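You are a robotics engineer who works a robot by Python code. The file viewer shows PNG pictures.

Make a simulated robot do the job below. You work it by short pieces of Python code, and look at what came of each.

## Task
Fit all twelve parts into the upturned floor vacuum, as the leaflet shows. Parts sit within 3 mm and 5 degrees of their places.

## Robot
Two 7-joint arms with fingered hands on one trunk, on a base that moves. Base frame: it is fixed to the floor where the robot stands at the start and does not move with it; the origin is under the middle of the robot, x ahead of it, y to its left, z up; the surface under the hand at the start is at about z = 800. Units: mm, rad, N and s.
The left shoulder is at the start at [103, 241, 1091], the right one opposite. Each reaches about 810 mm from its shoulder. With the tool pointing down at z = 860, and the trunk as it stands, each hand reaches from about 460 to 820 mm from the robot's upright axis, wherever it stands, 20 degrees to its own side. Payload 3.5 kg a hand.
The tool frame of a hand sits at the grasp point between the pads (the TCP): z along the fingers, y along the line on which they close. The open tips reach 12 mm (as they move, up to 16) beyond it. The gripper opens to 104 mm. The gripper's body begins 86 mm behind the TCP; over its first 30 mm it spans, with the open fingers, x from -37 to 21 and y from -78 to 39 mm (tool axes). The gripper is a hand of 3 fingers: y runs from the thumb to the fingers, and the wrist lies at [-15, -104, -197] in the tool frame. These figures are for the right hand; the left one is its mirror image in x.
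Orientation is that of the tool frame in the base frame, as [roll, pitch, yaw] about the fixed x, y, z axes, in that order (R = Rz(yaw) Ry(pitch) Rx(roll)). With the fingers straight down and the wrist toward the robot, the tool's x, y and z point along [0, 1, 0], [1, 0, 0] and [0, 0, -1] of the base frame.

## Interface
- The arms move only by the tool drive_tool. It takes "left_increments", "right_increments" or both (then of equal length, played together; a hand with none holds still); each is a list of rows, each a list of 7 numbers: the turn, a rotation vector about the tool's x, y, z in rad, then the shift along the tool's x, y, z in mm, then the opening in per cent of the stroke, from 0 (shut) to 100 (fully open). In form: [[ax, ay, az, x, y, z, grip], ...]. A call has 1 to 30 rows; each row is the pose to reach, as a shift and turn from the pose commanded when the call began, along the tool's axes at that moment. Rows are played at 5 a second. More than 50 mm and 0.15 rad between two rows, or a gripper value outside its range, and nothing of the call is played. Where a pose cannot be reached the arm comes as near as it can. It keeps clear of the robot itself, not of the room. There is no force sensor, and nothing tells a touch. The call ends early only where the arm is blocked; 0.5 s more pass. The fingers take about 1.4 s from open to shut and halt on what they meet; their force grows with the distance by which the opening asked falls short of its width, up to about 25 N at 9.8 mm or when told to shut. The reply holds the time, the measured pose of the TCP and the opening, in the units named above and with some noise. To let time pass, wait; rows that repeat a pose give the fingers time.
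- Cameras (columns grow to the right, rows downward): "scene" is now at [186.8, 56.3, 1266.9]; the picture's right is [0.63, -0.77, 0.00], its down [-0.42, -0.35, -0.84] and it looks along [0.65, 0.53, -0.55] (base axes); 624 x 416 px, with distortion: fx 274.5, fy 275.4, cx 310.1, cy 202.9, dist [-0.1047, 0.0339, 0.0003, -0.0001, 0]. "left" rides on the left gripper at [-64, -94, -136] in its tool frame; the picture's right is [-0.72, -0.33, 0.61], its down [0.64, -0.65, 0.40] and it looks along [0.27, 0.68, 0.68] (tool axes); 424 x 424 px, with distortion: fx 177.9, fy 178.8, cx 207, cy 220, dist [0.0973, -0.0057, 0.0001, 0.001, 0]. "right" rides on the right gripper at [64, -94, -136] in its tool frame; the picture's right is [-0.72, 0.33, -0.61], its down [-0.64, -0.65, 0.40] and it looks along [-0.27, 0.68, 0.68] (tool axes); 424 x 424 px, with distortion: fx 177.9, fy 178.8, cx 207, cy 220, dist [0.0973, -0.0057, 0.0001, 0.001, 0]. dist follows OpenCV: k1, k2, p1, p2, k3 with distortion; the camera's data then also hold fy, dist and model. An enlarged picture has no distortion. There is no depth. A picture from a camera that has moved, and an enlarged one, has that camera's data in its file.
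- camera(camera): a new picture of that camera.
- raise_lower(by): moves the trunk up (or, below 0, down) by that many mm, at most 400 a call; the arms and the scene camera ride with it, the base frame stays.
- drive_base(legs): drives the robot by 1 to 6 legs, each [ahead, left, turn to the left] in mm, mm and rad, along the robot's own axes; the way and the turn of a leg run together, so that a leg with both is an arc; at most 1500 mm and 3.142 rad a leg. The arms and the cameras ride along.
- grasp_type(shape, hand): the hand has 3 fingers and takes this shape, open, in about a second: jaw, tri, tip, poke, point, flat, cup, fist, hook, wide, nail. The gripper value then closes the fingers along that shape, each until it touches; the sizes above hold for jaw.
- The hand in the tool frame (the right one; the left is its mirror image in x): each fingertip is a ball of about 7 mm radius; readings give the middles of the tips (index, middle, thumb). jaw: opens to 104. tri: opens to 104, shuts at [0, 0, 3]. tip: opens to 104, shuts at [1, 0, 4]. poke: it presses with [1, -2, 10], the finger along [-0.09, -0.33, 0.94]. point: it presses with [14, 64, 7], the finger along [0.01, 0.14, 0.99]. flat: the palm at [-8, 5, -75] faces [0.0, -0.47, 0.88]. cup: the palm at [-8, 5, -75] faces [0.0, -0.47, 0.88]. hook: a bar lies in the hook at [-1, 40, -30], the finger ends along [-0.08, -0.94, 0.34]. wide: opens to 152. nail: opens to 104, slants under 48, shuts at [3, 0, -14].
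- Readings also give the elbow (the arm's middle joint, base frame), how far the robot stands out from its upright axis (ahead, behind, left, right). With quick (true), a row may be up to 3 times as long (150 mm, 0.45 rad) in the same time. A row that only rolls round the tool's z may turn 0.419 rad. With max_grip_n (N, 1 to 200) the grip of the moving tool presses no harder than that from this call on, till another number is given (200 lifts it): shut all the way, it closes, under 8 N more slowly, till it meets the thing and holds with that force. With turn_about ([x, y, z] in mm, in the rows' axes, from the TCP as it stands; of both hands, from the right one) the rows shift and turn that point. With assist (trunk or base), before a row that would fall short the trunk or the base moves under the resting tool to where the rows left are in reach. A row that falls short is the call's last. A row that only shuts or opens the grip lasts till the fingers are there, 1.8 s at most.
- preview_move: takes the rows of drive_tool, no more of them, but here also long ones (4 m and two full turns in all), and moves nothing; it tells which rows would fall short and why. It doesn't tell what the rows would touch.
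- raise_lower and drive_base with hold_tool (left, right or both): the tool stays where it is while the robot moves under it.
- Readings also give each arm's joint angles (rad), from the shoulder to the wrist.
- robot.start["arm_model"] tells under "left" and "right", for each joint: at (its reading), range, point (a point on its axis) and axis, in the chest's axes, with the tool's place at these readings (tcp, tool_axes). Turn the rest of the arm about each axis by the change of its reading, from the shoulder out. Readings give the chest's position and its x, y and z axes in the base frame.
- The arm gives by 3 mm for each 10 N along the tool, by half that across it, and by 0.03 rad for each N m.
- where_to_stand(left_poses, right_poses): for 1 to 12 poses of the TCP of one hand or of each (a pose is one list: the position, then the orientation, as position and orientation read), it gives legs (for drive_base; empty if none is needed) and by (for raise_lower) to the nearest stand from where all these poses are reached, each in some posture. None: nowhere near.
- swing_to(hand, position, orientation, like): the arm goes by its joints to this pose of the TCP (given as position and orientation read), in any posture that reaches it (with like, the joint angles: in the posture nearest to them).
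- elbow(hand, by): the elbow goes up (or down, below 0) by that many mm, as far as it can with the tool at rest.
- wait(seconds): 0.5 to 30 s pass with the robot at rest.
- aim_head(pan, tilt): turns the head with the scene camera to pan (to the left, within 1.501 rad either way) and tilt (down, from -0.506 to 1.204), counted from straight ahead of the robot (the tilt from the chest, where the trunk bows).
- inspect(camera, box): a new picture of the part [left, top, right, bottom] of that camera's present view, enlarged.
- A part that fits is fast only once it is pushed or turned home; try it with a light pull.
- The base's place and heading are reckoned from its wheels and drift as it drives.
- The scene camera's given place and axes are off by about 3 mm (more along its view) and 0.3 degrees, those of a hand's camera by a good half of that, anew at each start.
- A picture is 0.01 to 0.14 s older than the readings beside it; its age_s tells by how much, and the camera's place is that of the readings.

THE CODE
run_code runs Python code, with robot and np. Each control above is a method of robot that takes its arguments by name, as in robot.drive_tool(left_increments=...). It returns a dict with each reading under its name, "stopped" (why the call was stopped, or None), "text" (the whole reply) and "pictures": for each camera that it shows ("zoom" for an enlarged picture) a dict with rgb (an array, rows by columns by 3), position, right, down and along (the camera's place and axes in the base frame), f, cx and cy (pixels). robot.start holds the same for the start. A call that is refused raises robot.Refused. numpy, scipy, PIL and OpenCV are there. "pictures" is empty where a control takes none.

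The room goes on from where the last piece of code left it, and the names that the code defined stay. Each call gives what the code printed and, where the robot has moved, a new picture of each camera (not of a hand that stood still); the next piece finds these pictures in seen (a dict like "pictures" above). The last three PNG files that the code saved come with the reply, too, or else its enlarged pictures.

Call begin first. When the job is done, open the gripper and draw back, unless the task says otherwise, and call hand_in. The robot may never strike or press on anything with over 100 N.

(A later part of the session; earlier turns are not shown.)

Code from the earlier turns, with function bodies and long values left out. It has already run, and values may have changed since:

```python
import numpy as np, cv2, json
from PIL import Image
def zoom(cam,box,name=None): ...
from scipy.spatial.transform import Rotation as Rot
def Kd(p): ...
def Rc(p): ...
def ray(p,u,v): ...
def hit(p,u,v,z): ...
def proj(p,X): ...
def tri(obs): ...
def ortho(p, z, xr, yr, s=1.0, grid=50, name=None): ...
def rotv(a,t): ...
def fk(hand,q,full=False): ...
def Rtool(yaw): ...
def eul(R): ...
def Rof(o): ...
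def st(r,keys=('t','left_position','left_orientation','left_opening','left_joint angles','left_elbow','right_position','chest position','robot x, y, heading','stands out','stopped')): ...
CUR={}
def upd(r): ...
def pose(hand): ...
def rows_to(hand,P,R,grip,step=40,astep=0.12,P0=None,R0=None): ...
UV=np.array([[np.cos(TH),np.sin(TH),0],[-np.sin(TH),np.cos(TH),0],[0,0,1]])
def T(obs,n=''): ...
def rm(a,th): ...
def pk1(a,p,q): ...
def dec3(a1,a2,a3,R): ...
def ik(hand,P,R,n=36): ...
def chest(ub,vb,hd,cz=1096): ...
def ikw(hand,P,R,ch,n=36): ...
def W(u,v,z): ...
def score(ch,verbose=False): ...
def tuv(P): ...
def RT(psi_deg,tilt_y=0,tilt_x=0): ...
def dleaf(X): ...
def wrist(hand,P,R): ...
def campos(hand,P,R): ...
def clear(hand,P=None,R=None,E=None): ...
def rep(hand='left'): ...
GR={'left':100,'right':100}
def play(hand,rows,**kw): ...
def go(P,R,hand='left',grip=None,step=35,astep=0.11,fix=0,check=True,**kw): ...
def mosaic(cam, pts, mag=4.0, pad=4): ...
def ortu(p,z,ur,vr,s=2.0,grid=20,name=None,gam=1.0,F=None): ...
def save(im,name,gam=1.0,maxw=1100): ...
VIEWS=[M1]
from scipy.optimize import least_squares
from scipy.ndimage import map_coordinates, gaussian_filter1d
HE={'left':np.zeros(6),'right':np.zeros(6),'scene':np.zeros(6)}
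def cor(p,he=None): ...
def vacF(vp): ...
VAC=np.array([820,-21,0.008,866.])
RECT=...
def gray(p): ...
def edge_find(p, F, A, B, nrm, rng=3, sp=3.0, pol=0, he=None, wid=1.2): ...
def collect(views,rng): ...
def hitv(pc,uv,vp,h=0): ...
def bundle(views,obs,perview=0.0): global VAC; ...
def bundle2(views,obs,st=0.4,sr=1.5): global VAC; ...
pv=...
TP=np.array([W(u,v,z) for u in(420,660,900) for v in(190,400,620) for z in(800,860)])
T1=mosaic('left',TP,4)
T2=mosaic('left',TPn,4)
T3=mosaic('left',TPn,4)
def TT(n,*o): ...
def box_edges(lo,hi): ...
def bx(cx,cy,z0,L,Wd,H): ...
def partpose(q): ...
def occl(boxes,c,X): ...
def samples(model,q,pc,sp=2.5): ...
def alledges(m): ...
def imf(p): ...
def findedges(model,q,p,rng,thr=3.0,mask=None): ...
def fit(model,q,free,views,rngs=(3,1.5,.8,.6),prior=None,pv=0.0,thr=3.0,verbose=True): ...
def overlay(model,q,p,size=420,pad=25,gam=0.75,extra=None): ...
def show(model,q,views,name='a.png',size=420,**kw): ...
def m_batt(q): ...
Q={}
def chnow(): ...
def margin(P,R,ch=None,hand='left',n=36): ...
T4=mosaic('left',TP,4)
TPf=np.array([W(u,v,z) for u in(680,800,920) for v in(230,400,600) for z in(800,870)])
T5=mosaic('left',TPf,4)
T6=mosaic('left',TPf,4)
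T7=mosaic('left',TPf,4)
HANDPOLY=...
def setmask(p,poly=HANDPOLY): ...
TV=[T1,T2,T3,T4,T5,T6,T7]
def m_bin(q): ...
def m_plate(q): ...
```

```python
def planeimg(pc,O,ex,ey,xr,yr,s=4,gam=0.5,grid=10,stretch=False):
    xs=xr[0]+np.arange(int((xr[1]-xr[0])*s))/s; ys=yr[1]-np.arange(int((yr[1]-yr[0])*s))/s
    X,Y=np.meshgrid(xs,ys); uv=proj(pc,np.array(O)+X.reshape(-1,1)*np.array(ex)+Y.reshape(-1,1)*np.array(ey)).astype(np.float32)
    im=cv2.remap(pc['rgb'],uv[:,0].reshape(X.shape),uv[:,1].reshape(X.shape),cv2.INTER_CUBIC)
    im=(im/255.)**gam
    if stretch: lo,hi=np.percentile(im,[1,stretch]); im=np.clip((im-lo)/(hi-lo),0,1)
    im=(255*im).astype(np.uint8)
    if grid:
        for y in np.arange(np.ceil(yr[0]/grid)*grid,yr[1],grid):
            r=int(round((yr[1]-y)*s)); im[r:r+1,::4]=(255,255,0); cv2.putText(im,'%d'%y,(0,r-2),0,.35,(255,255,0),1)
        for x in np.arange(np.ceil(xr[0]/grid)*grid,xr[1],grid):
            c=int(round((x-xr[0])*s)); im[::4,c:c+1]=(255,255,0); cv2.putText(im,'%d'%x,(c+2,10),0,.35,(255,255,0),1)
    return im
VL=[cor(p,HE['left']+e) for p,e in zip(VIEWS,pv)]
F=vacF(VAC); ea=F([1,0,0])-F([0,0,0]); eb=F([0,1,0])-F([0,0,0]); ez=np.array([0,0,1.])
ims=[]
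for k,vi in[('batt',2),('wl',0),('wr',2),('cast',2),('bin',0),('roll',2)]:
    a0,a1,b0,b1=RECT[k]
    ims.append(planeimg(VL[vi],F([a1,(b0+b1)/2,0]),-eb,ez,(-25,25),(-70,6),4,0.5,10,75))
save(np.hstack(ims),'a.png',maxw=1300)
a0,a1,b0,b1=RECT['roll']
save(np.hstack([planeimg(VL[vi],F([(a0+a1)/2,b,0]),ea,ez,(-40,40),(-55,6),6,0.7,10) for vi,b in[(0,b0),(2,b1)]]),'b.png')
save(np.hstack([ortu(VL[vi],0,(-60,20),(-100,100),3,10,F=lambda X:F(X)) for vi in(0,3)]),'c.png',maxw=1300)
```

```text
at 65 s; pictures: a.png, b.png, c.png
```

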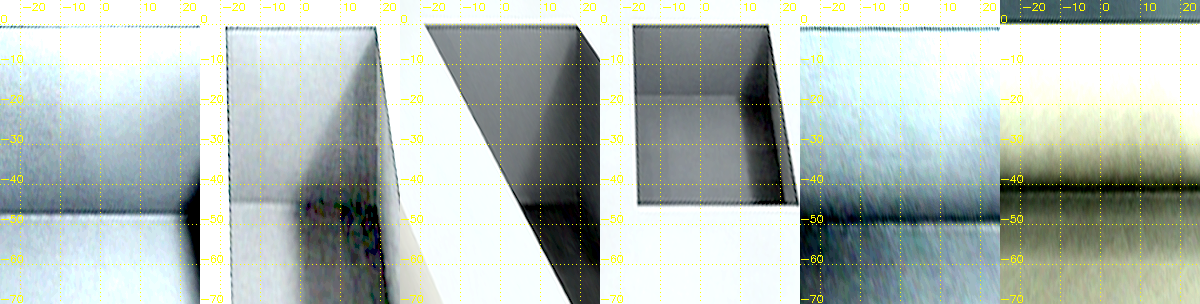

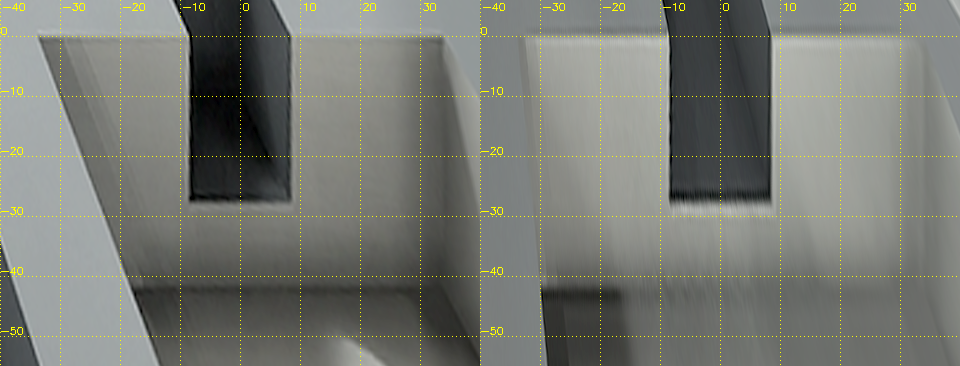

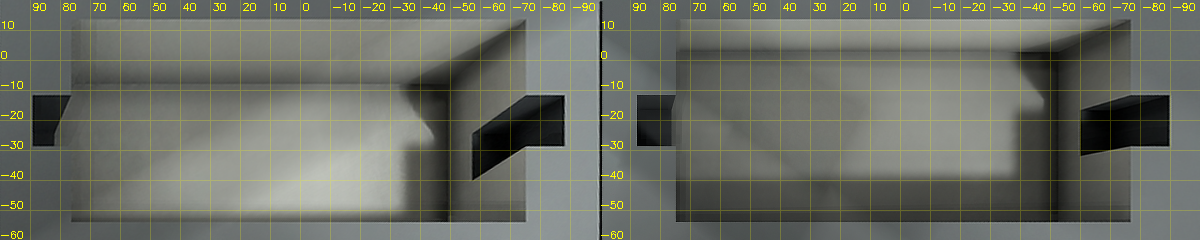

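```python
go(W(640,230,1080),RT(-52)); rep()
upd(robot.aim_head(pan=1.15,tilt=0.4))
def grip(g,hand='left',n=1,**kw):
    GR[hand]=g; return play(hand,[[0,0,0,0,0,0,g]]*n,**kw)
def handviews(s=5):
    P,R=pose('left'); pts=np.array([P+R@np.array([x,y,z]) for x in(-20,20) for y in(-60,60) for z in(-90,25)])
    m=mosaic('scene',pts,6); m2=mosaic('left',pts[[1,3,5,7]],4)
    return planeimg(m,P,R[:,1],-R[:,2],(-55,55),(-20,90),s,0.8,10),m2
ims=[];im2=[]
for sh,g in[('jaw',10),('tip',10),('nail',10)]:
    upd(robot.grasp_type(shape=sh,hand='left')); grip(g); upd(robot.wait(seconds=.5))
    print(sh,CUR['left_opening'],CUR['left_fingertips']); a,b=handviews(4); ims.append(a); im2.append(cv2.resize(b['rgb'],(440,440)))
save(np.hstack(ims),'a.png',maxw=1400); save(np.hstack(im2),'b.png',maxw=1400)
```

```text
left uvz [ 645.69  228.28 1083.7 ] psi -52.0 zaxis [-0.005, -0.0, -1.0] open 103.8 elbow [ 442.  436. 1080.] q [-0.527, 1.265, 1.529, 2.021, 1.777, -1.726, -0.072] leaf {'wrist': 399, 'cam': 321, 'hand': 252, 'forearm': 398} stop None
jaw 10.9 [[-6.0, 12.5, 4.2], [10.6, 13.0, 3.9], [-0.3, -14.4, 3.5]]
tip 11.7 [[-1.1, 12.5, 3.9], [9.2, -4.1, -46.7], [-0.5, -13.2, 3.8]]
nail 11.6 [[-3.0, 11.4, -13.6], [9.1, -2.4, -46.6], [-1.2, -13.2, -14.0]]
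at 81 s; pictures: scene, left, a.png, b.png
```

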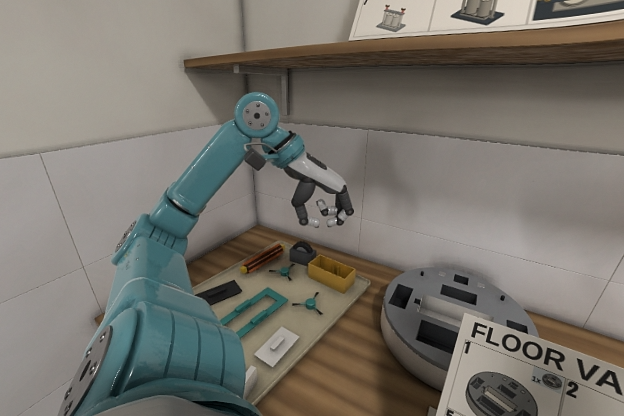

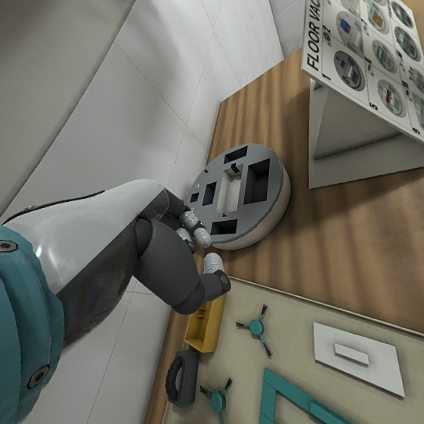

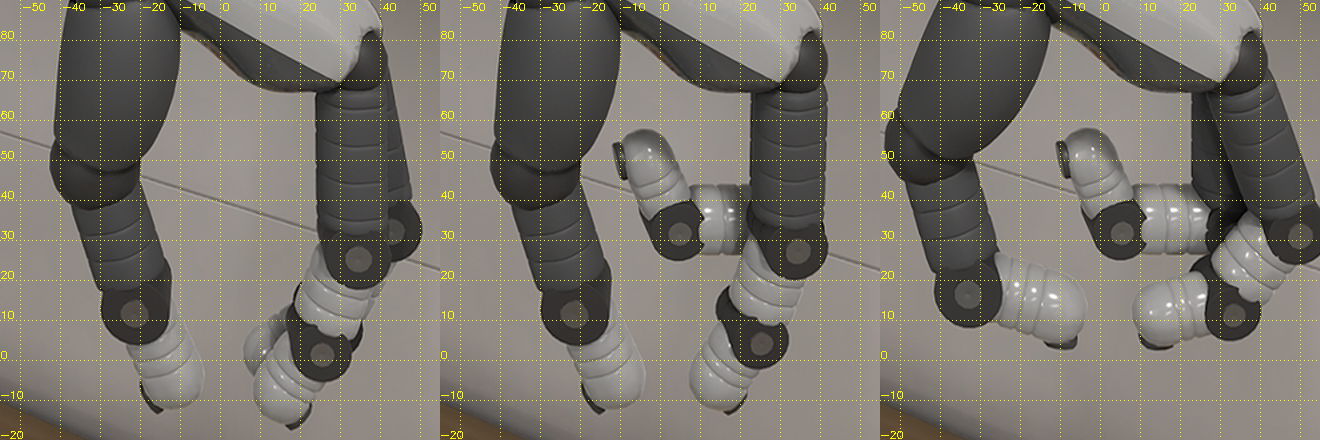

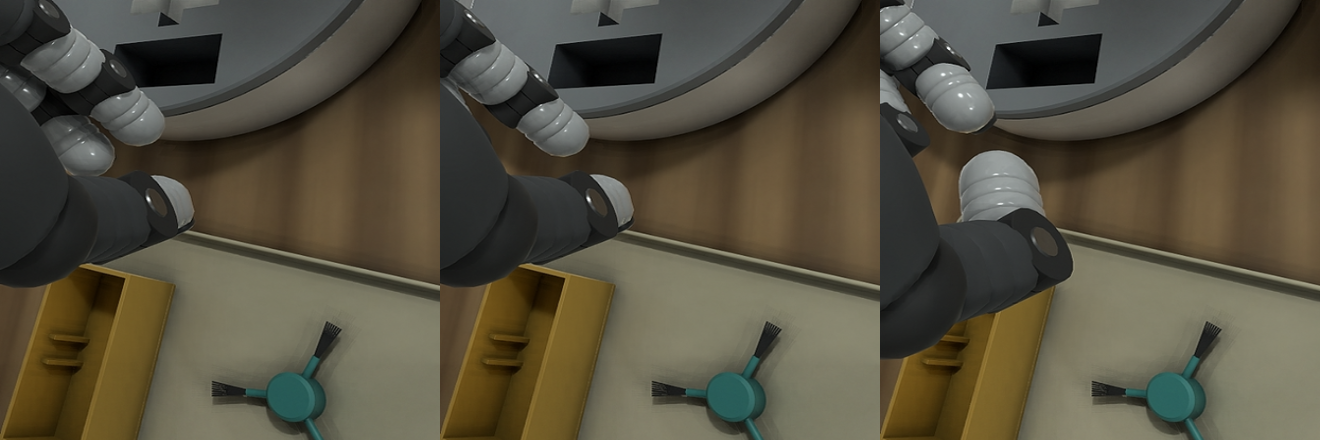

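```python
# given camera-in-tool, averaged
ts=[];rs=[]
for m in VIEWS+TV:
    P,R=m['tool']['left']; ts.append(R.T@(m['position']-P)); rs.append(Rc(m)@R)
CT=np.mean(ts,0); U_,_,Vt_=np.linalg.svd(np.mean(rs,0)); CR=U_@Vt_
print(CT,np.std(ts,0))
def toolof(pc):   # tool pose from a corrected camera
    he=HE['left']; Rg=Rot.from_rotvec(he[3:]/1000).as_matrix().T@Rc(pc); pos=pc['position']-Rg.T@he[:3]
    R=Rg.T@CR; return pos-R@CT,R
def capmask(p,P,R,tips,extra=None):
    pc=cor({k:p[k] for k in('f','cx','cy','position','right','down','along','cam')}); m=np.zeros(p['rgb'].shape[:2],np.uint8)
    tips=np.array(tips,float); chains=[]
    t=tips[2]; chains.append([(t,8.5),(t+[0,np.interp(-t[1],[10,60],[-9,0]),-17],11.5),(np.array([0,np.interp(-t[1],[10,60],[-31,-44]),-47]),14),(np.array([0,-28,-70]),19),(np.array([0,-27,-95]),22)])
    for t in tips[:2]:
        chains.append([(t,8.5),(t+[0,np.interp(t[1],[10,60],[8,3]),-13],10.5),(np.array([t[0],np.interp(t[1],[10,60],[33,58]),-30]),12),(np.array([t[0],33,-75]),15),(np.array([0,0,-100]),28)])
    for ch in chains:
        for (a,ra),(b,rb) in zip(ch[:-1],ch[1:]):
            for s in np.linspace(0,1,10):
                X=P+R@(a+(b-a)*s); uv=proj(pc,X)[0]; D=X-pc['position']; z=D@pc['along']
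                if uv[0]>-5000: cv2.circle(m,(int(uv[0]),int(uv[1])),int((ra+(rb-ra)*s)*pc['f']/z*(np.linalg.norm(D)/z)**.7),1,-1)
    m|=cv2.dilate((p['rgb'].max(2)==0).astype(np.uint8),np.ones((9,9),np.uint8)); p['mask']=m>0; p['hmask']=m>0
def snap(pts,mag=4):
    p=mosaic('left',pts,mag); p['tips']=CUR['left_fingertips']
    P,R=toolof(cor(p)); capmask(p,P,R,p['tips']); return p
B0=0.62
QV=dict(u=VAC[0]-B0*np.sin(VAC[2]),v=VAC[1]+B0*np.cos(VAC[2]),z=VAC[3],yaw=np.degrees(VAC[2]),rx=0,ry=0)
PK={k:[v[0],v[1],v[2]-B0,v[3]-B0] for k,v in RECT.items()}
def rect(a0,a1,b0,b1,z=0): return [((a0,b0,z),(a0,b1,z)),((a1,b0,z),(a1,b1,z)),((a0,b0,z),(a1,b0,z)),((a0,b1,z),(a1,b1,z))]
VSEG={k:rect(*v) for k,v in PK.items()}
VSEG['roll']=VSEG['roll'][:2]
VOCC=[]
def m_vac(q): return {'boxes':[],'segs':[s for v in VSEG.values() for s in v],'occ':VOCC}
PV,RV=partpose(QV)
def V(a,b,h=0): return PV+RV@np.array([a,b,h],float)
def tov(X): return RV.T@(np.array(X)-PV)
def RVt(psi,ty=0,tx=0): return RT(psi+QV['yaw'],ty,tx)
def localize(p,verbose=True):
    p.pop('loc',None)
    q=fit(m_vac,QV,['u','v','z','yaw','rx','ry'],[p],rngs=(2,1,.6),prior=dict(u=1,v=1,z=1,yaw=.15,rx=.12,ry=.12),thr=5,verbose=verbose)
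    P,R=partpose(q); D=RV@R.T; pc=dict(p['pc0']); pc['position']=PV+D@(pc['position']-P)
    for k in('right','down','along'): pc[k]=D@pc[k]
    p['loc']=pc; p['pc']=pc; return toolof(pc)
upd(robot.grasp_type(shape='jaw',hand='left')); grip(5)
go(V(50,75,60),RVt(-30)); go(V(50,75,18),RVt(-30)); rep()
VPs=np.array([V(a,b) for a in(-60,135) for b in(-60,140)])
p=snap(VPs); P,R=localize(p); print(tov(P),tov(pose('left')[0]),CUR['left_fingertips'])
im=p['rgb'].copy(); im[p['mask']]=im[p['mask']]//2+60; save(im,'a.png',maxw=800)
```

```text
[ -63.65  -94.27 -135.6 ] [0.68 0.79 0.75]
left uvz [867.93  54.3  889.7 ] psi -29.4 zaxis [0.002, 0.001, -1.0] open 3.9 elbow [ 584.  289. 1176.] q [-0.935, 2.084, 0.773, 1.41, 1.55, -0.604, 0.494] leaf {'wrist': 245, 'cam': 188, 'hand': 245, 'forearm': 238} stop None
u=822.03(0.04) v=-20.45(0.08) z=873.46(0.10) yaw=0.43(0.04) rx=-0.03(0.08) ry=-0.03(0.06) | n 280 mad 0.01 
[48.45 75.81 14.75] [48.56 74.27 16.68] [[-5.5, 10.1, 3.8], [10.5, 10.0, 4.7], [0.3, -10.5, 2.6]]
a.png scaled 0.705
at 89 s; pictures: scene, left, a.png
```

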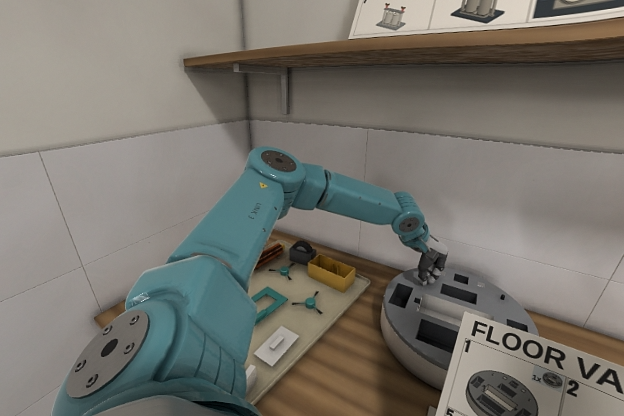

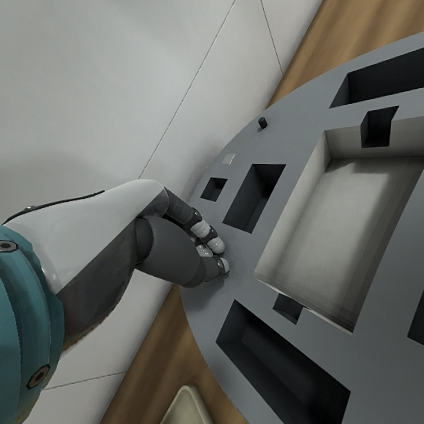

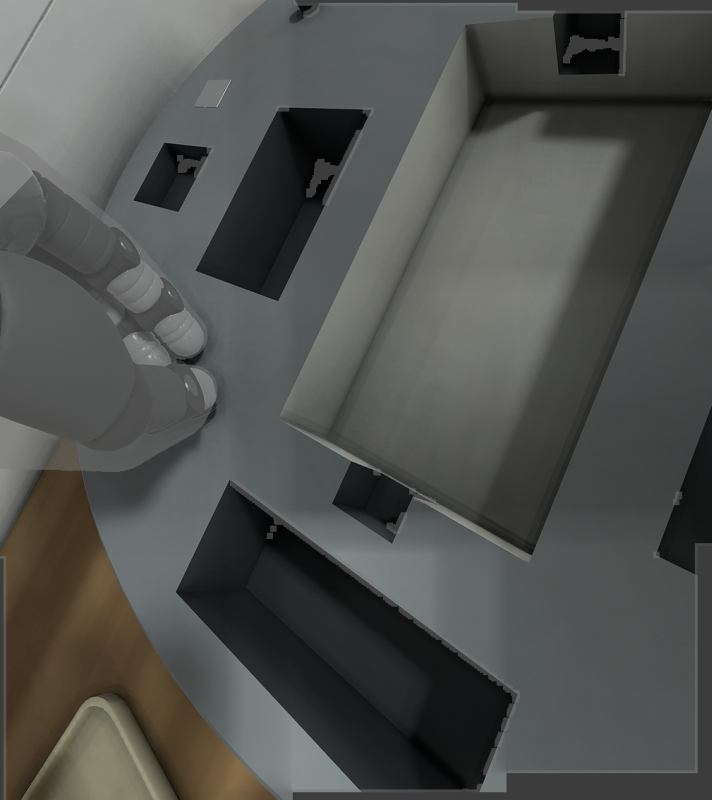

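```python
def _cov(p):
    z=(p['rgb'].max(2)==0).astype(np.uint8); z=cv2.morphologyEx(z,cv2.MORPH_OPEN,np.ones((3,3),np.uint8))
    n,lab=cv2.connectedComponents(z); b=set(lab[0])|set(lab[-1])|set(lab[:,0])|set(lab[:,-1]); b.discard(0)
    return cv2.dilate(np.isin(lab,list(b)).astype(np.uint8),np.ones((11,11),np.uint8))
import inspect as _i
def capmask(p,P,R,tips):
    pc=cor({k:p[k] for k in('f','cx','cy','position','right','down','along','cam')}); m=np.zeros(p['rgb'].shape[:2],np.uint8)
    tips=np.array(tips,float); chains=[]
    t=tips[2]; chains.append([(t,8.5),(t+[0,np.interp(-t[1],[10,60],[-9,0]),-17],11.5),(np.array([0,np.interp(-t[1],[10,60],[-31,-44]),-47]),14),(np.array([0,-28,-70]),19),(np.array([0,-27,-95]),22)])
    for t in tips[:2]:
        chains.append([(t,8.5),(t+[0,np.interp(t[1],[10,60],[8,3]),-13],10.5),(np.array([t[0],np.interp(t[1],[10,60],[33,58]),-30]),12),(np.array([t[0],33,-75]),15),(np.array([0,0,-100]),28)])
    for ch in chains:
        for (a,ra),(b,rb) in zip(ch[:-1],ch[1:]):
            for s in np.linspace(0,1,10):
                X=P+R@(a+(b-a)*s); uv=proj(pc,X)[0]; D=X-pc['position']; z=D@pc['along']
                if uv[0]>-5000: cv2.circle(m,(int(uv[0]),int(uv[1])),int((ra+(rb-ra)*s)*pc['f']/z*(np.linalg.norm(D)/z)**.7),1,-1)
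    m|=_cov(p); p['mask']=m>0; p['hmask']=m>0
def nudge(dP,hand='left',rot=None,n=None,step=10,**kw):
    # shift (base axes) and turn (base rotation vector) from the commanded pose
    R=pose(hand)[1]; dd=R.T@np.array(dP,float); rv=R.T@np.array(rot if rot is not None else [0,0,0.],float)
    n=n or int(max(1,np.ceil(np.linalg.norm(dd)/step),np.ceil(np.linalg.norm(rv)/.08)))
    return play(hand,[list(map(float,rv*k/n))+list(map(float,dd*k/n))+[float(GR[hand])] for k in range(1,n+1)],**kw)
def settle(t=0.5): return upd(robot.wait(seconds=t))
VPs=np.array([V(a,b) for a in(-55,100) for b in(-45,125)])
for i in range(7):
    settle(); p=snap(VPs,3); P,R=localize(p,False)
    print(i,'cam',tov(P),'given',tov(toolof(cor(p))[0]),'read',tov(pose('left')[0]),np.array(CUR['left_fingertips'])[:,2],CUR['left_opening'])
    if i<6: nudge([0,0,-1])
nudge([0,0,40]); rep()
```

```text
0 cam [49.09 74.91 16.38] given [50.1  75.8  15.42] read [48.21 74.16 17.08] [3.8 4.7 2.6] 3.9
1 cam [49.72 75.58 15.24] given [49.57 75.82 15.37] read [49.25 76.05 14.48] [3.8 4.7 2.6] 3.9
2 cam [49.74 75.62 14.16] given [48.82 76.35 14.39] read [50.8  75.63 13.68] [3.8 4.7 2.6] 3.9
3 cam [49.72 75.57 13.17] given [49.71 76.94 11.8 ] read [50.17 74.87 12.88] [3.8 4.7 2.6] 3.9
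4 cam [49.16 76.53 12.31] given [50.01 77.5  11.3 ] read [50.1  76.86 10.98] [3.8 4.7 2.6] 4.2
5 cam [49.69 76.87 12.22] given [50.53 77.88 11.22] read [50.92 76.84 10.88] [3.4 4.7 3.2] 4.9
6 cam [50.41 76.88 11.5 ] given [49.66 76.82 11.33] read [51.65 76.85 10.18] [3.7 4.7 2.2] 7.0
left uvz [872.14  56.9  922.5 ] psi -29.4 zaxis [0.002, 0.001, -1.0] open 5.2 elbow [ 575.  293. 1191.] q [-0.843, 2.089, 0.744, 1.401, 1.627, -0.661, 0.431] leaf {'wrist': 255, 'cam': 189, 'hand': 255, 'forearm': 248} stop None
at 97 s; pictures: scene, left, 363_zoom.png, 364_zoom.png, 365_zoom.png
```

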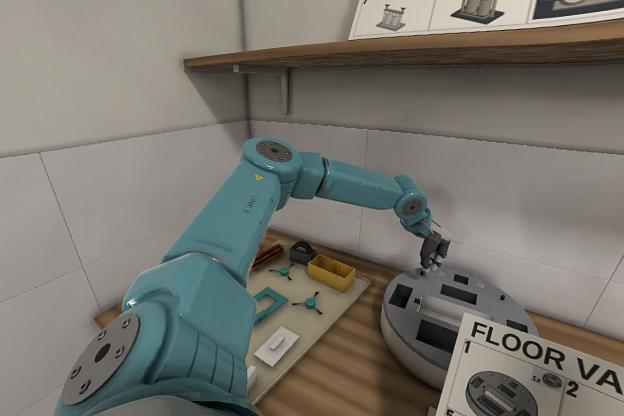

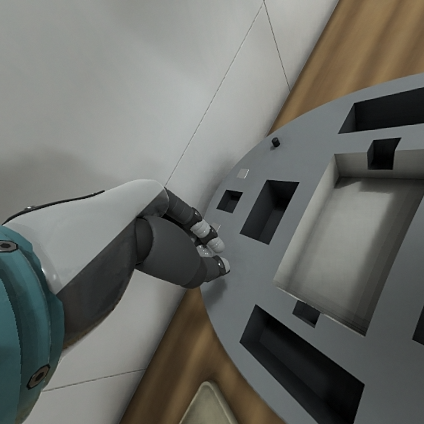

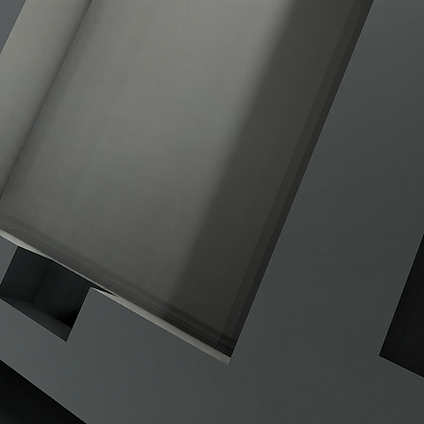

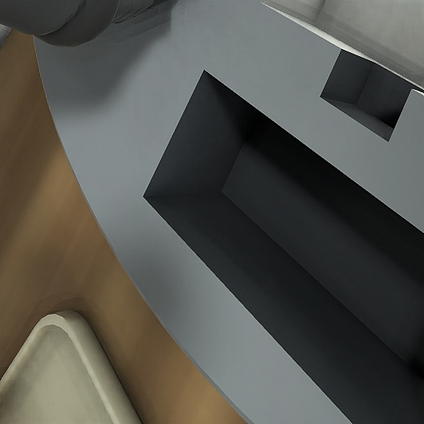

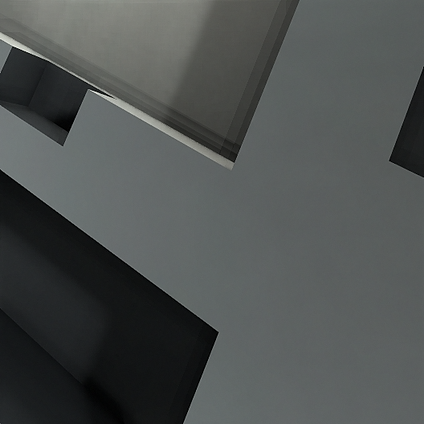

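```python
def nopic(): Image.fromarray(np.zeros((8,8,3),np.uint8)).save('n.png')
ub,vb=tuv([93,43.3,0])[:2]
for cz in(1122,1180,1240):
    ch=chest(ub,vb,-0.325,cz)
    for nm,P,psi in[('pbatt',W(459.6,348,850),-13.3),('pbatt',W(459.6,348,850),166.7),('batt',V(53.5,0,0),0),('batt',V(53.5,0,0),180),('pcov',W(574,295,822),88),('pcov',W(574,295,822),-92),('pfilt',W(468,288,845),-85),('lid',V(-100,0,12),180),('lid',V(-100,0,12),0)]:
        print(cz,nm,psi,margin(P,RT(psi),ch,n=24))
nopic()
```

```text
1122 pbatt -13.3 (np.float64(0.01), [-1.01, 2.28, -1.4, 2.51, 1.86, 1.77, 0.08], [588.0, 282.0, 1174.0])
1122 pbatt 166.7 (np.float64(0.22), [1.84, 0.08, 1.88, 2.29, 1.07, 1.07, -1.77], [591.0, 44.0, 1129.0])
1122 batt 0 (np.float64(0.8), [1.8, 0.86, -1.76, 1.35, 1.0, -1.13, 1.26], [611.0, 222.0, 1116.0])
1122 batt 180 None
1122 pcov 88 (np.float64(0.1), [0.53, -0.23, 0.9, 2.41, 2.09, 1.85, -2.56], [381.0, 65.0, 840.0])
1122 pcov -92 (np.float64(0.47), [0.91, 2.1, -1.52, 1.94, -0.43, 0.79, 1.19], [398.0, 440.0, 1216.0])
1122 pfilt -85 (np.float64(0.21), [-0.81, 0.39, 1.3, 2.31, 1.78, -1.68, -1.2], [204.0, 406.0, 969.0])
1122 lid 180 (np.float64(0.13), [1.79, 0.62, -1.76, 0.87, 2.18, -1.87, -2.27], [616.0, 148.0, 1116.0])
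1122 lid 0 (np.float64(0.46), [1.72, 1.04, -1.62, 2.06, 0.85, -1.53, 1.65], [597.0, 272.0, 1105.0])
1180 pbatt -13.3 (np.float64(0.08), [1.78, 0.83, 2.15, 2.44, 2.13, 1.8, 0.13], [585.0, 272.0, 1171.0])
1180 pbatt 166.7 (np.float64(0.33), [1.85, 0.16, 2.14, 2.18, 1.04, 0.87, -1.55], [582.0, 75.0, 1199.0])
1180 batt 0 (np.float64(0.88), [1.4, 0.76, -1.37, 1.16, 0.78, -1.13, 1.14], [590.0, 207.0, 1107.0])
1180 batt 180 None
1180 pcov 88 (np.float64(0.12), [0.37, -0.28, 0.88, 2.25, 2.18, 1.74, -2.32], [332.0, 79.0, 892.0])
1180 pcov -92 (np.float64(0.65), [0.88, 1.91, -1.61, 1.82, -0.43, 0.7, 1.15], [418.0, 449.0, 1232.0])
1180 pfilt -85 (np.float64(0.29), [1.82, 0.55, 2.11, 2.22, 1.54, 1.62, -0.5], [600.0, 189.0, 1186.0])
1180 lid 180 (np.float64(0.22), [1.72, 0.38, -2.29, 0.5, -0.56, 1.79, 0.57], [588.0, 95.0, 1156.0])
1180 lid 0 (np.float64(0.57), [1.5, 0.97, -1.6, 1.93, 0.72, -1.43, 1.66], [583.0, 267.0, 1132.0])
1240 pbatt -13.3 (np.float64(0.21), [-0.77, -0.11, 1.1, 2.31, 1.04, -1.12, -0.53], [95.0, 302.0, 1036.0])
1240 pbatt 166.7 (np.float64(0.44), [1.47, 0.04, 2.12, 2.04, 1.34, 1.11, -1.58], [549.0, 52.0, 1157.0])
1240 batt 0 (np.float64(0.91), [1.15, 0.61, -1.06, 0.94, 0.58, -1.05, 1.01], [565.0, 181.0, 1115.0])
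1240 batt 180 None
1240 pcov 88 (np.float64(0.22), [0.1, -0.13, 0.69, 2.07, 2.39, 1.79, -1.96], [291.0, 155.0, 936.0])
1240 pcov -92 (np.float64(0.79), [-0.1, 1.78, -0.95, 1.67, 0.08, 0.61, 0.7], [474.0, 419.0, 1272.0])
1240 pfilt -85 (np.float64(0.43), [1.06, 2.01, -2.06, 2.09, -0.38, 0.38, 0.98], [367.0, 471.0, 1289.0])
1240 lid 180 None
1240 lid 0 (np.float64(0.68), [1.32, 0.91, -1.59, 1.79, 0.6, -1.33, 1.68], [571.0, 259.0, 1161.0])
at 97 s; pictures: n.png
```

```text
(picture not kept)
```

```python
go(V(50,75,110),RVt(-30)); go(W(620,330,960),RT(-20)); rep()
r=upd(robot.raise_lower(by=130)); st(r); rep()
upd(robot.aim_head(pan=0.9,tilt=0.75))
qb=Q['batt']; psi=qb['yaw']-90
grip(22)
go(W(qb['u'],qb['v'],920),RT(psi)); settle(); rep()
def corners(model,q,pad=5):
    P,R=partpose(q); E=alledges(model(q)); A=np.array([z[k] for z in E for k in(0,1)]); lo,hi=A.min(0)-pad,A.max(0)+pad
    return np.array([[x,y,z] for x in(lo[0],hi[0]) for y in(lo[1],hi[1]) for z in(lo[2],hi[2])])@R.T+P
B1=snap(corners(m_batt,qb),5)
q=fit(m_batt,qb,list(qb),[T2,T3,T4,B1],pv=0.6); show(m_batt,q,[B1,T4],size=560)
print(CUR['left_fingertips'])
```

```text
left uvz [615.99 334.07 956.2 ] psi -20.0 zaxis [-0.001, -0.004, -1.0] open 5.2 elbow [324. 425. 958.] q [-0.475, 0.716, 1.473, 2.238, 1.319, -1.724, -0.017] leaf {'wrist': 412, 'cam': 330, 'hand': 358, 'forearm': 412} stop None
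{'t': 102.6, 'left_position': [511.5, 480.8, 1088.4], 'left_orientation': [-3.139, -0.001, 1.483], 'left_opening': 5.2, 'left_joint angles': [-0.398, 0.791, 1.297, 2.203, 1.201, -1.782, 0.03], 'left_elbow': [217.7, 504.2, 1082.1], 'right_position': [505.3, -99.2, 1354.6], 'chest position': [122.3, 33.7, 1259.0], 'robot x, y, heading': [93.2, 43.3, -0.325], 'stands out': [525.0, 240.0, 588.0, 298.0], 'stopped': None}
left uvz [ 617.91  333.14 1088.4 ] psi -19.9 zaxis [-0.002, 0.002, -1.0] open 5.2 elbow [ 340.  431. 1082.] q [-0.398, 0.791, 1.297, 2.203, 1.201, -1.782, 0.03] leaf {'wrist': 458, 'cam': 365, 'hand': 350, 'forearm': 454} stop None
left uvz [460.37 347.74 919.7 ] psi -13.5 zaxis [0.001, 0.002, -1.0] open 22.5 elbow [ 107.  308. 1034.] q [-0.698, -0.082, 1.262, 2.436, 1.058, -1.351, -0.436] leaf {'wrist': 454, 'cam': 374, 'hand': 363, 'forearm': 454} stop None
u=459.92(0.31) v=347.74(0.33) z=805.00(0.69) yaw=76.76(0.07) L=77.76(0.21) W=40.34(0.11) H=34.49(0.22) hl=23.60(0.24) hw=3.73(0.12) hh=10.57(0.20) | n 691 mad 0.14 ('pv', [[0.2, 1.0, -0.6], [0.2, -0.2, 0.1], [-0.6, -0.4, 0.4], [0.2, -0.3, 0.2]])
[[-5.4, 18.7, 4.1], [10.7, 18.7, 3.8], [0.2, -19.2, 3.5]]
at 107 s; pictures: scene, right, left, a.png
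```

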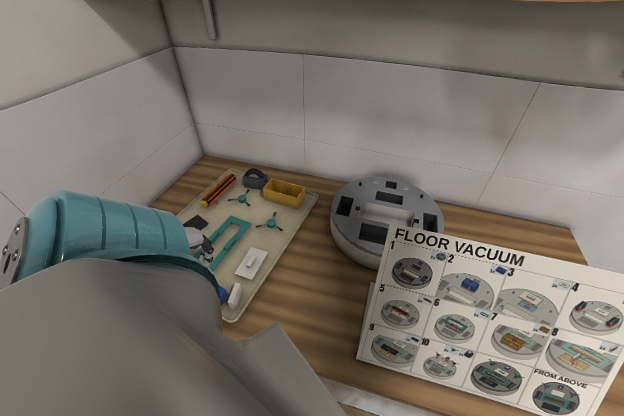

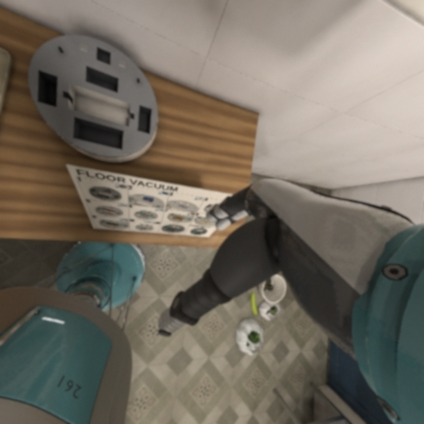

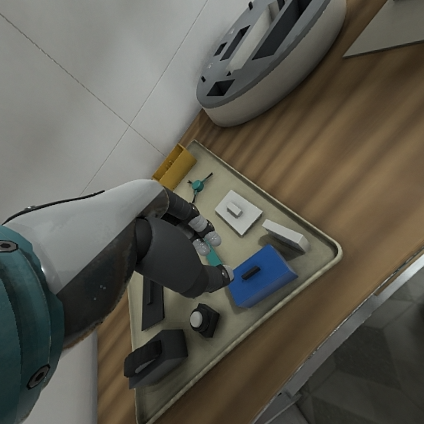

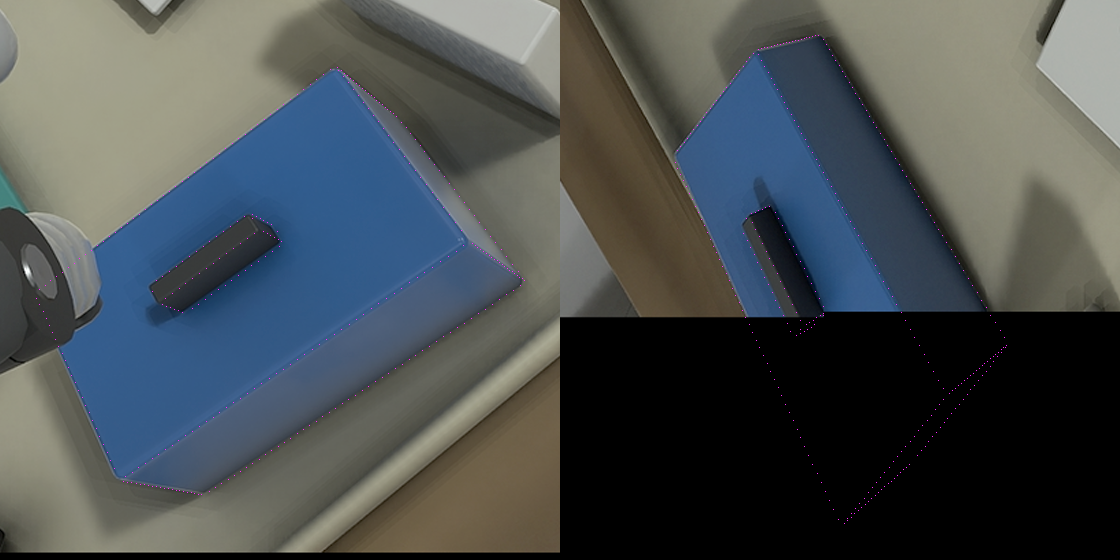

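```python
Q['batt']=dict(q,L=77.8,W=40.1,H=34.8,hl=23.8,hw=3.8,hh=10.5)
def rel(model,q,mag=5,free=('u','v','z','yaw'),rngs=(2.5,1.2,.7,.6),**kw):
    settle(); p=snap(corners(model,q),mag); q2=fit(model,q,list(free),[p],rngs=rngs,**kw); P,R=toolof(p['pc']); return p,q2,P,R
def psi_of(R): Rt=UV@R; return np.degrees(np.arctan2(Rt[1,1],Rt[0,1]))
def to_target(P,R,Pt,Rt,verbose=True,**kw):
    rv=Rot.from_matrix(Rt@R.T).as_rotvec()
    if verbose: print('move',UV@(Pt-P),'rot deg',np.degrees(UV@rv))
    return nudge(Pt-P,rot=rv,**kw)
def grasp_pose(q,dpsi,xoff,h,yoff=0):
    R=RT(q['yaw']+dpsi); return W(q['u'],q['v'],q['z']+h)-R[:,0]*xoff-R[:,1]*yoff,R
grip(15)
Pt,Rt=grasp_pose(Q['batt'],-90,2,34.8+30); go(Pt,Rt); rep()
p,q2,P,R=rel(m_batt,Q['batt']); Pt,Rt=grasp_pose(q2,-90,2,34.8+17); to_target(P,R,Pt,Rt,step=6)
p,q2,P,R=rel(m_batt,Q['batt']); print('tcp in part',partpose(q2)[1].T@(P-partpose(q2)[0]),psi_of(R)-q2['yaw'],CUR['left_fingertips']); rep()
show(m_batt,q2,[p],size=600)
```

```text
left uvz [459.82 346.85 869.5 ] psi -13.5 zaxis [0.001, -0.0, -1.0] open 17.4 elbow [  88.  319. 1058.] q [-0.819, -0.07, 1.045, 2.32, 0.993, -1.079, -0.452] leaf {'wrist': 442, 'cam': 361, 'hand': 362, 'forearm': 442} stop None
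u=458.58(0.18) v=347.43(0.07) z=803.34(0.35) yaw=77.09(0.13) | n 177 mad 0.11 
move [ -0.19  -0.42 -13.83] rot deg [-0.03  0.03  0.54]
u=459.51(0.22) v=347.95(0.08) z=805.14(0.40) yaw=77.10(0.16) | n 151 mad 0.12 
tcp in part [-2.21 -0.82 51.38] -90.07990148313193 [[-5.3, 14.5, 5.2], [11.0, 15.0, 4.2], [-0.5, -15.9, 2.1]]
left uvz [459.16 346.3  856.5 ] psi -12.9 zaxis [-0.005, -0.003, -1.0] open 17.4 elbow [  84.  335. 1073.] q [-0.881, -0.024, 0.962, 2.285, 0.967, -0.974, -0.396] leaf {'wrist': 439, 'cam': 357, 'hand': 361, 'forearm': 439} stop None
at 111 s; pictures: scene, left, a.png
```

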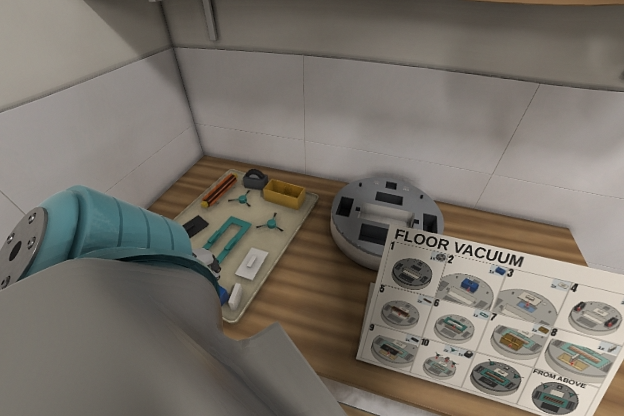

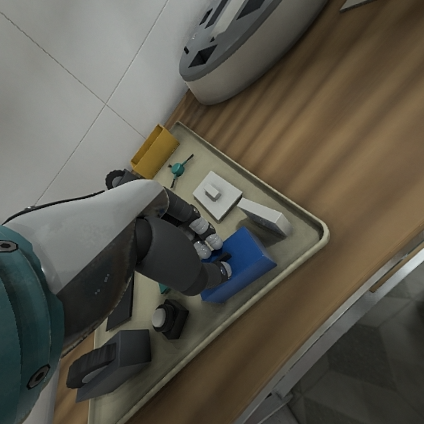

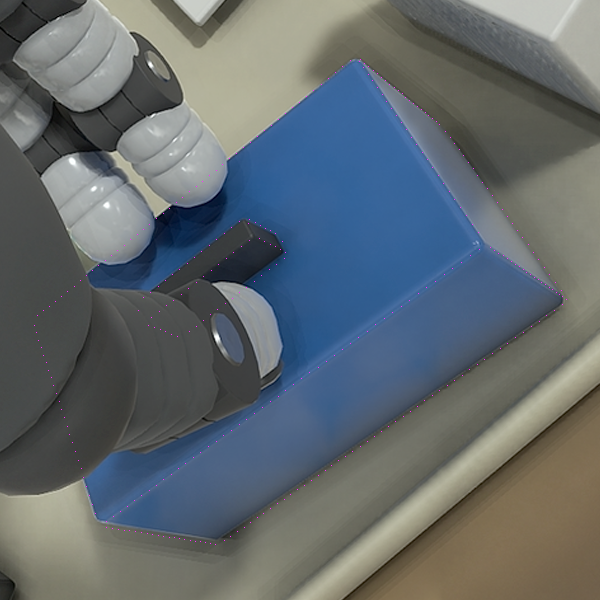

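```python
nudge([0,0,-4.8],step=2.5)
p,q2,P,R=rel(m_batt,q2); print('tcp in part',partpose(q2)[1].T@(P-partpose(q2)[0]),CUR['left_opening'],CUR['left_fingertips'])
i1=overlay(m_batt,q2,p,520)
grip(0,max_grip_n=20); 
p,q3,P,R=rel(m_batt,q2,free=('u','v','z','yaw','rx','ry'),prior=dict(rx=2,ry=2)); print('tcp in part',partpose(q3)[1].T@(P-partpose(q3)[0]),CUR['left_opening'],CUR['left_fingertips'])
save(np.hstack([i1,overlay(m_batt,q3,p,520)]),'a.png')
```

```text
u=459.77(0.18) v=347.68(0.07) z=803.04(0.34) yaw=77.10(0.14) | n 143 mad 0.08 
tcp in part [-2.78  1.12 48.56] 17.2 [[-5.3, 14.5, 5.2], [11.0, 15.0, 4.2], [-0.5, -15.9, 2.1]]
Traceback (most recent call last):
  File "code37", line 6, in <module>
    p,q3,P,R=rel(m_batt,q2,free=('u','v','z','yaw','rx','ry'),prior=dict(rx=2,ry=2)); print('tcp in part',partpose(q3)[1].T@(P-partpose(q3)[0]),CUR['left_opening'],CUR['left_fingertips'])
             ~~~^^^^^^^^^^^^^^^^^^^^^^^^^^^^^^^^^^^^^^^^^^^^^^^^^^^^^^^^^^^^^^^^^^^^
  File "code36", line 4, in rel
    settle(); p=snap(corners(model,q),mag); q2=fit(model,q,list(free),[p],rngs=rngs,**kw); P,R=toolof(p['pc']); return p,q2,P,R
                                               ~~~^^^^^^^^^^^^^^^^^^^^^^^^^^^^^^^^^^^^^^^
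  File "code27", line 72, in fit
    s=least_squares(res,np.r_[[q[k] for k in free],e.ravel() if pv else []],max_nfev=25); res(s.x)
                               ~^^^
KeyError: 'rx'
at 114 s; pictures: scene, left, 412_zoom.png, 413_zoom.png, 414_zoom.png
```

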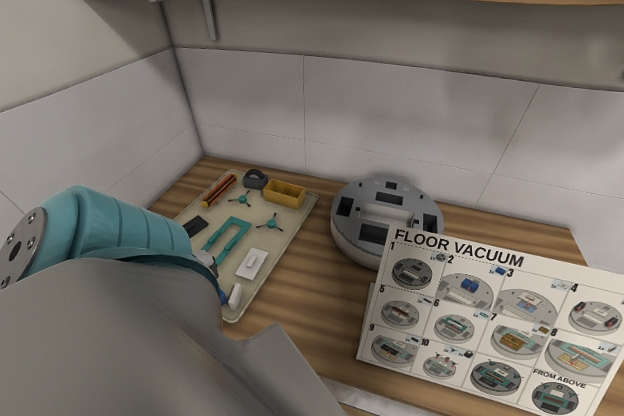

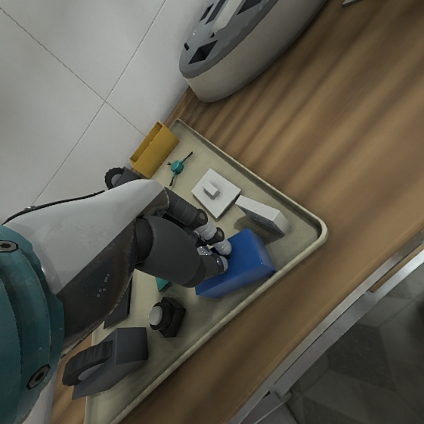

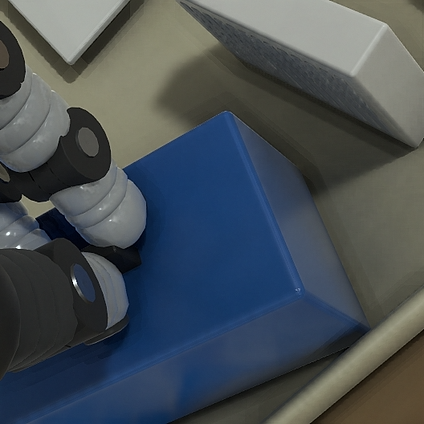

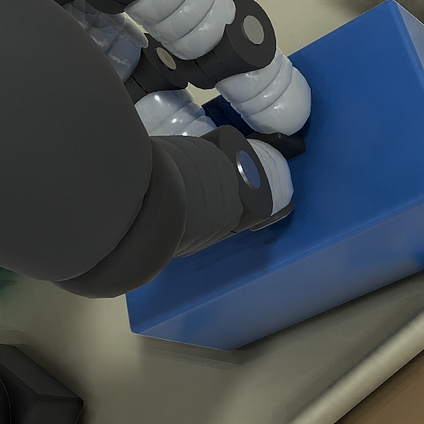

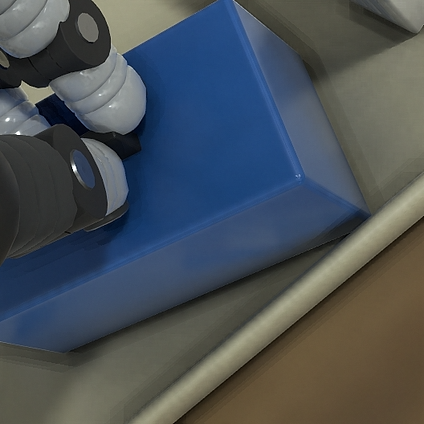

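```python
F6=('u','v','z','yaw','rx','ry')
q2.update(rx=0,ry=0)
p,q3,P,R=rel(m_batt,q2,free=F6,prior=dict(rx=5,ry=5),rngs=(6,4,2.5,1.2,.7)); print('tcp in part',partpose(q3)[1].T@(P-partpose(q3)[0]),CUR['left_opening'],CUR['left_fingertips']); rep()
save(np.hstack([i1,overlay(m_batt,q3,p,520)]),'a.png')
```

```text
u=457.77(0.22) v=347.94(0.12) z=803.59(0.55) yaw=67.11(0.13) rx=-0.68(0.18) ry=-0.51(0.21) | n 145 mad 0.05 
tcp in part [-2.02 -1.83 47.77] 0.0 [[-8.9, 2.8, 3.6], [10.6, 6.5, 3.6], [2.2, -7.4, 3.0]]
left uvz [458.71 345.38 852.  ] psi -12.6 zaxis [-0.003, -0.002, -1.0] open 0.0 elbow [  85.  332. 1073.] q [-0.876, -0.037, 0.953, 2.276, 0.958, -0.963, -0.401] leaf {'wrist': 437, 'cam': 355, 'hand': 360, 'forearm': 437} stop None
at 114 s; pictures: scene, a.png
```

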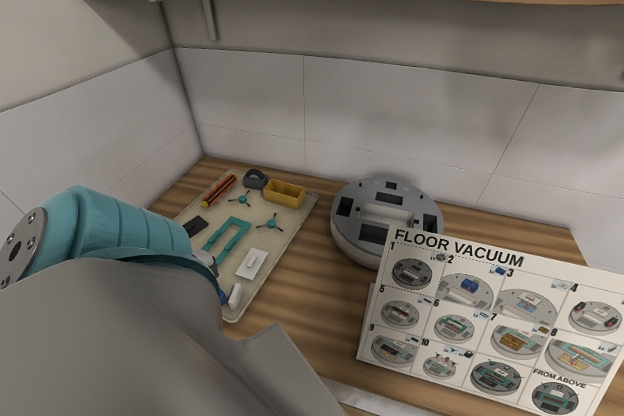

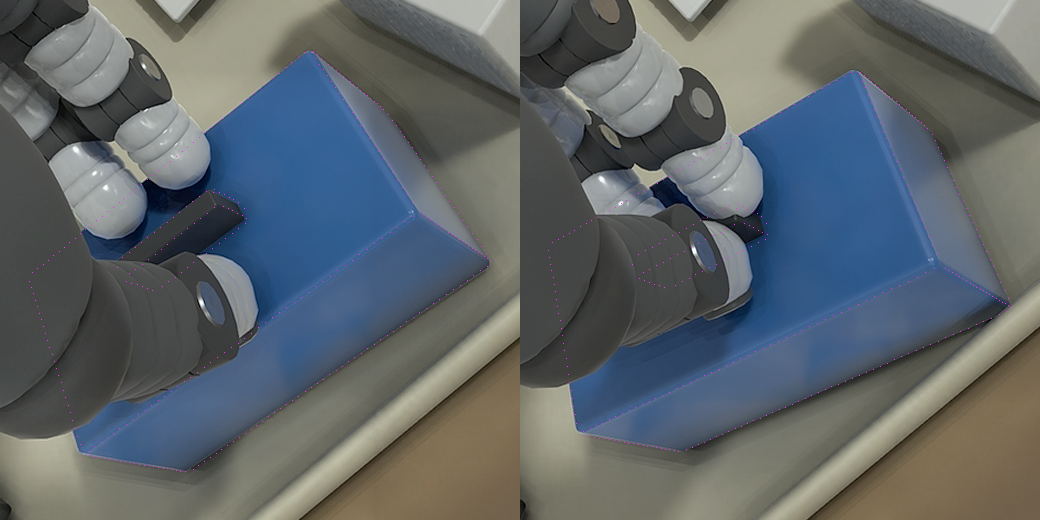

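```python
def inhand(q,P,R):
    Pp,Rp=partpose(q); return R.T@(Pp-P),R.T@Rp
def q_from(q,P,R,H):
    Pp=P+R@H[0];Rp=UV@R@H[1]; e=Rot.from_matrix(Rp).as_euler('xyz',degrees=True); u=tuv(Pp)
    return dict(q,u=u[0],v=u[1],z=u[2],rx=e[0],ry=e[1],yaw=e[2])
def hstr(H): return '%s %s'%(H[0],Rot.from_matrix(H[1]).as_euler('xyz',degrees=True))
H=inhand(q3,P,R); print(hstr(H))
nudge([0,0,10],step=3)
p,q4,P,R=rel(m_batt,q_from(q3,*pose('left'),H),free=F6,prior=dict(rx=5,ry=5),rngs=(5,2.5,1.2,.7)); H=inhand(q4,P,R); print(hstr(H),CUR['left_opening'],CUR['left_fingertips']); rep()
show(m_batt,q4,[p],size=520)
```

```text
[ 2.8  -0.59 47.76] [179.11   0.75  10.39]
u=456.58(0.17) v=350.50(0.10) z=812.49(0.37) yaw=75.45(0.13) rx=3.24(0.21) ry=-2.48(0.20) | n 149 mad 0.07 
[ 4.84 -1.58 47.86] [-176.99    2.64    2.04] 0.3 [[-6.2, 4.2, 2.9], [9.1, 5.5, 2.8], [-0.2, -8.5, 3.1]]
left uvz [458.55 345.94 860.2 ] psi -12.6 zaxis [-0.003, -0.002, -1.0] open 0.3 elbow [  83.  334. 1078.] q [-0.888, -0.031, 0.969, 2.299, 0.967, -0.977, -0.382] leaf {'wrist': 439, 'cam': 357, 'hand': 361, 'forearm': 439} stop None
at 116 s; pictures: scene, left, a.png
```

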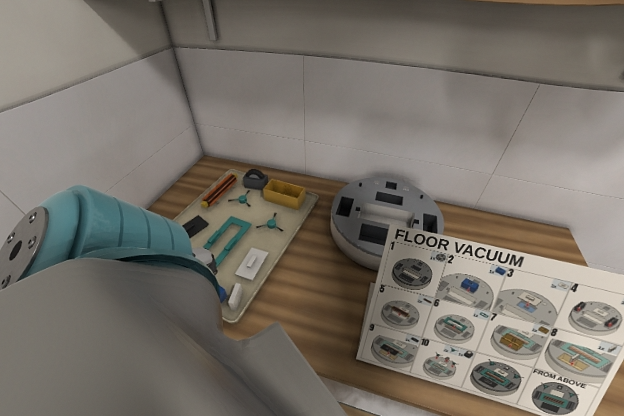

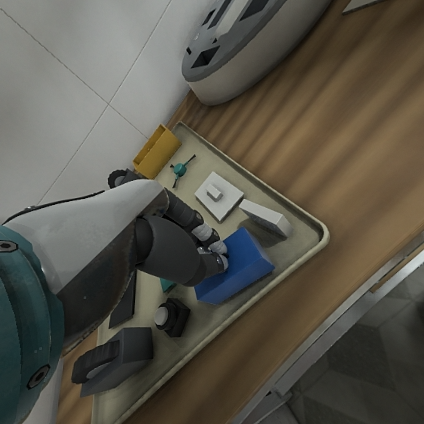

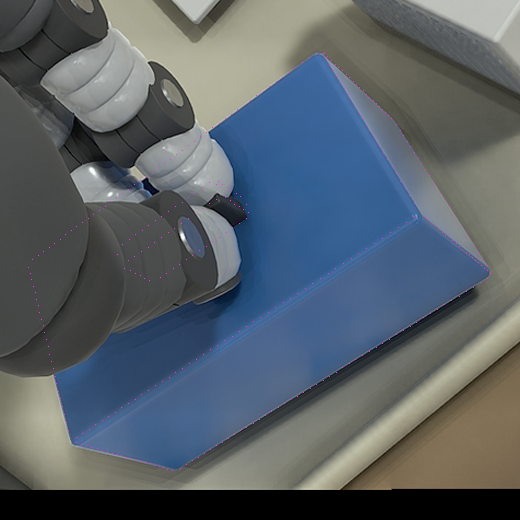

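```python
def held(model,q,H,mag=5,rngs=(4,2,1,.7),**kw):
    p,q2,P,R=rel(model,q_from(q,*pose('left'),H),mag,free=F6,prior=dict(rx=5,ry=5),rngs=rngs,**kw); H2=inhand(q2,P,R); print('in hand',hstr(H2),CUR['left_opening'],CUR['left_fingertips']); return p,q2,H2
settle(3); p,q4,H=held(m_batt,q4,H)
assert abs(H[0][2]-47.9)<1.5
nudge([0,0,30],step=8); go(W(480,345,945),RT(-12),step=12); rep()
p,q4,H=held(m_batt,q4,H)
assert abs(H[0][2]-47.9)<2
go(W(680,220,950),RT(-8),step=15); rep()
go(V(53.5,0,75),RVt(0),step=15); rep()
p,q4,H=held(m_batt,q4,H)
show(m_batt,q4,[p],size=520)
```

```text
u=455.29(0.16) v=350.62(0.10) z=812.46(0.35) yaw=76.49(0.13) rx=4.45(0.22) ry=-2.92(0.19) | n 148 mad 0.06 
in hand [ 4.71 -2.9  47.9 ] [-175.77    3.08    1.  ] 0.0 [[-6.8, 5.7, 3.3], [10.6, 5.7, 3.1], [-0.9, -7.9, 2.5]]
left uvz [481.02 345.24 945.8 ] psi -11.9 zaxis [0.002, 0.003, -1.0] open 0.0 elbow [ 106.  381. 1096.] q [-0.944, 0.117, 1.164, 2.468, 1.068, -1.152, -0.14] leaf {'wrist': 447, 'cam': 366, 'hand': 360, 'forearm': 447} stop None
u=476.64(0.17) v=349.13(0.09) z=897.38(0.36) yaw=80.95(0.14) rx=5.06(0.24) ry=-1.75(0.20) | n 140 mad 0.07 
in hand [ 2.59 -3.68 48.22] [-174.74    1.67   -2.88] 0.0 [[-6.2, 5.2, 3.5], [11.1, 5.5, 2.8], [-2.4, -7.7, 2.5]]
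left uvz [679.99 219.15 950.3 ] psi -8.1 zaxis [-0.002, -0.003, -1.0] open 0.0 elbow [ 359.  386. 1045.] q [-0.218, 0.719, 0.513, 2.152, 0.583, -1.44, 0.461] leaf {'wrist': 277, 'cam': 185, 'hand': 254, 'forearm': 277} stop None
left uvz [873.91 -19.31 948.5 ] psi 0.4 zaxis [0.002, 0.004, -1.0] open 0.0 elbow [ 531.  140. 1107.] q [0.993, 0.367, -0.288, 0.958, 0.096, -1.272, 0.618] leaf {'wrist': 208, 'cam': 201, 'hand': 208, 'forearm': 122} stop None
u=870.75(0.97) v=-15.01(1.35) z=904.78(0.80) yaw=93.57(1.65) rx=1.73(1.24) ry=-4.73(3.14) | n 49 mad 0.22 
in hand [ 4.29 -2.51 43.26] [-178.07    4.7    -3.29] 0.0 [[-5.9, -5.1, -0.6], [10.9, 9.2, 5.3], [4.5, 1.3, 0.0]]
at 131 s; pictures: scene, left, a.png
```

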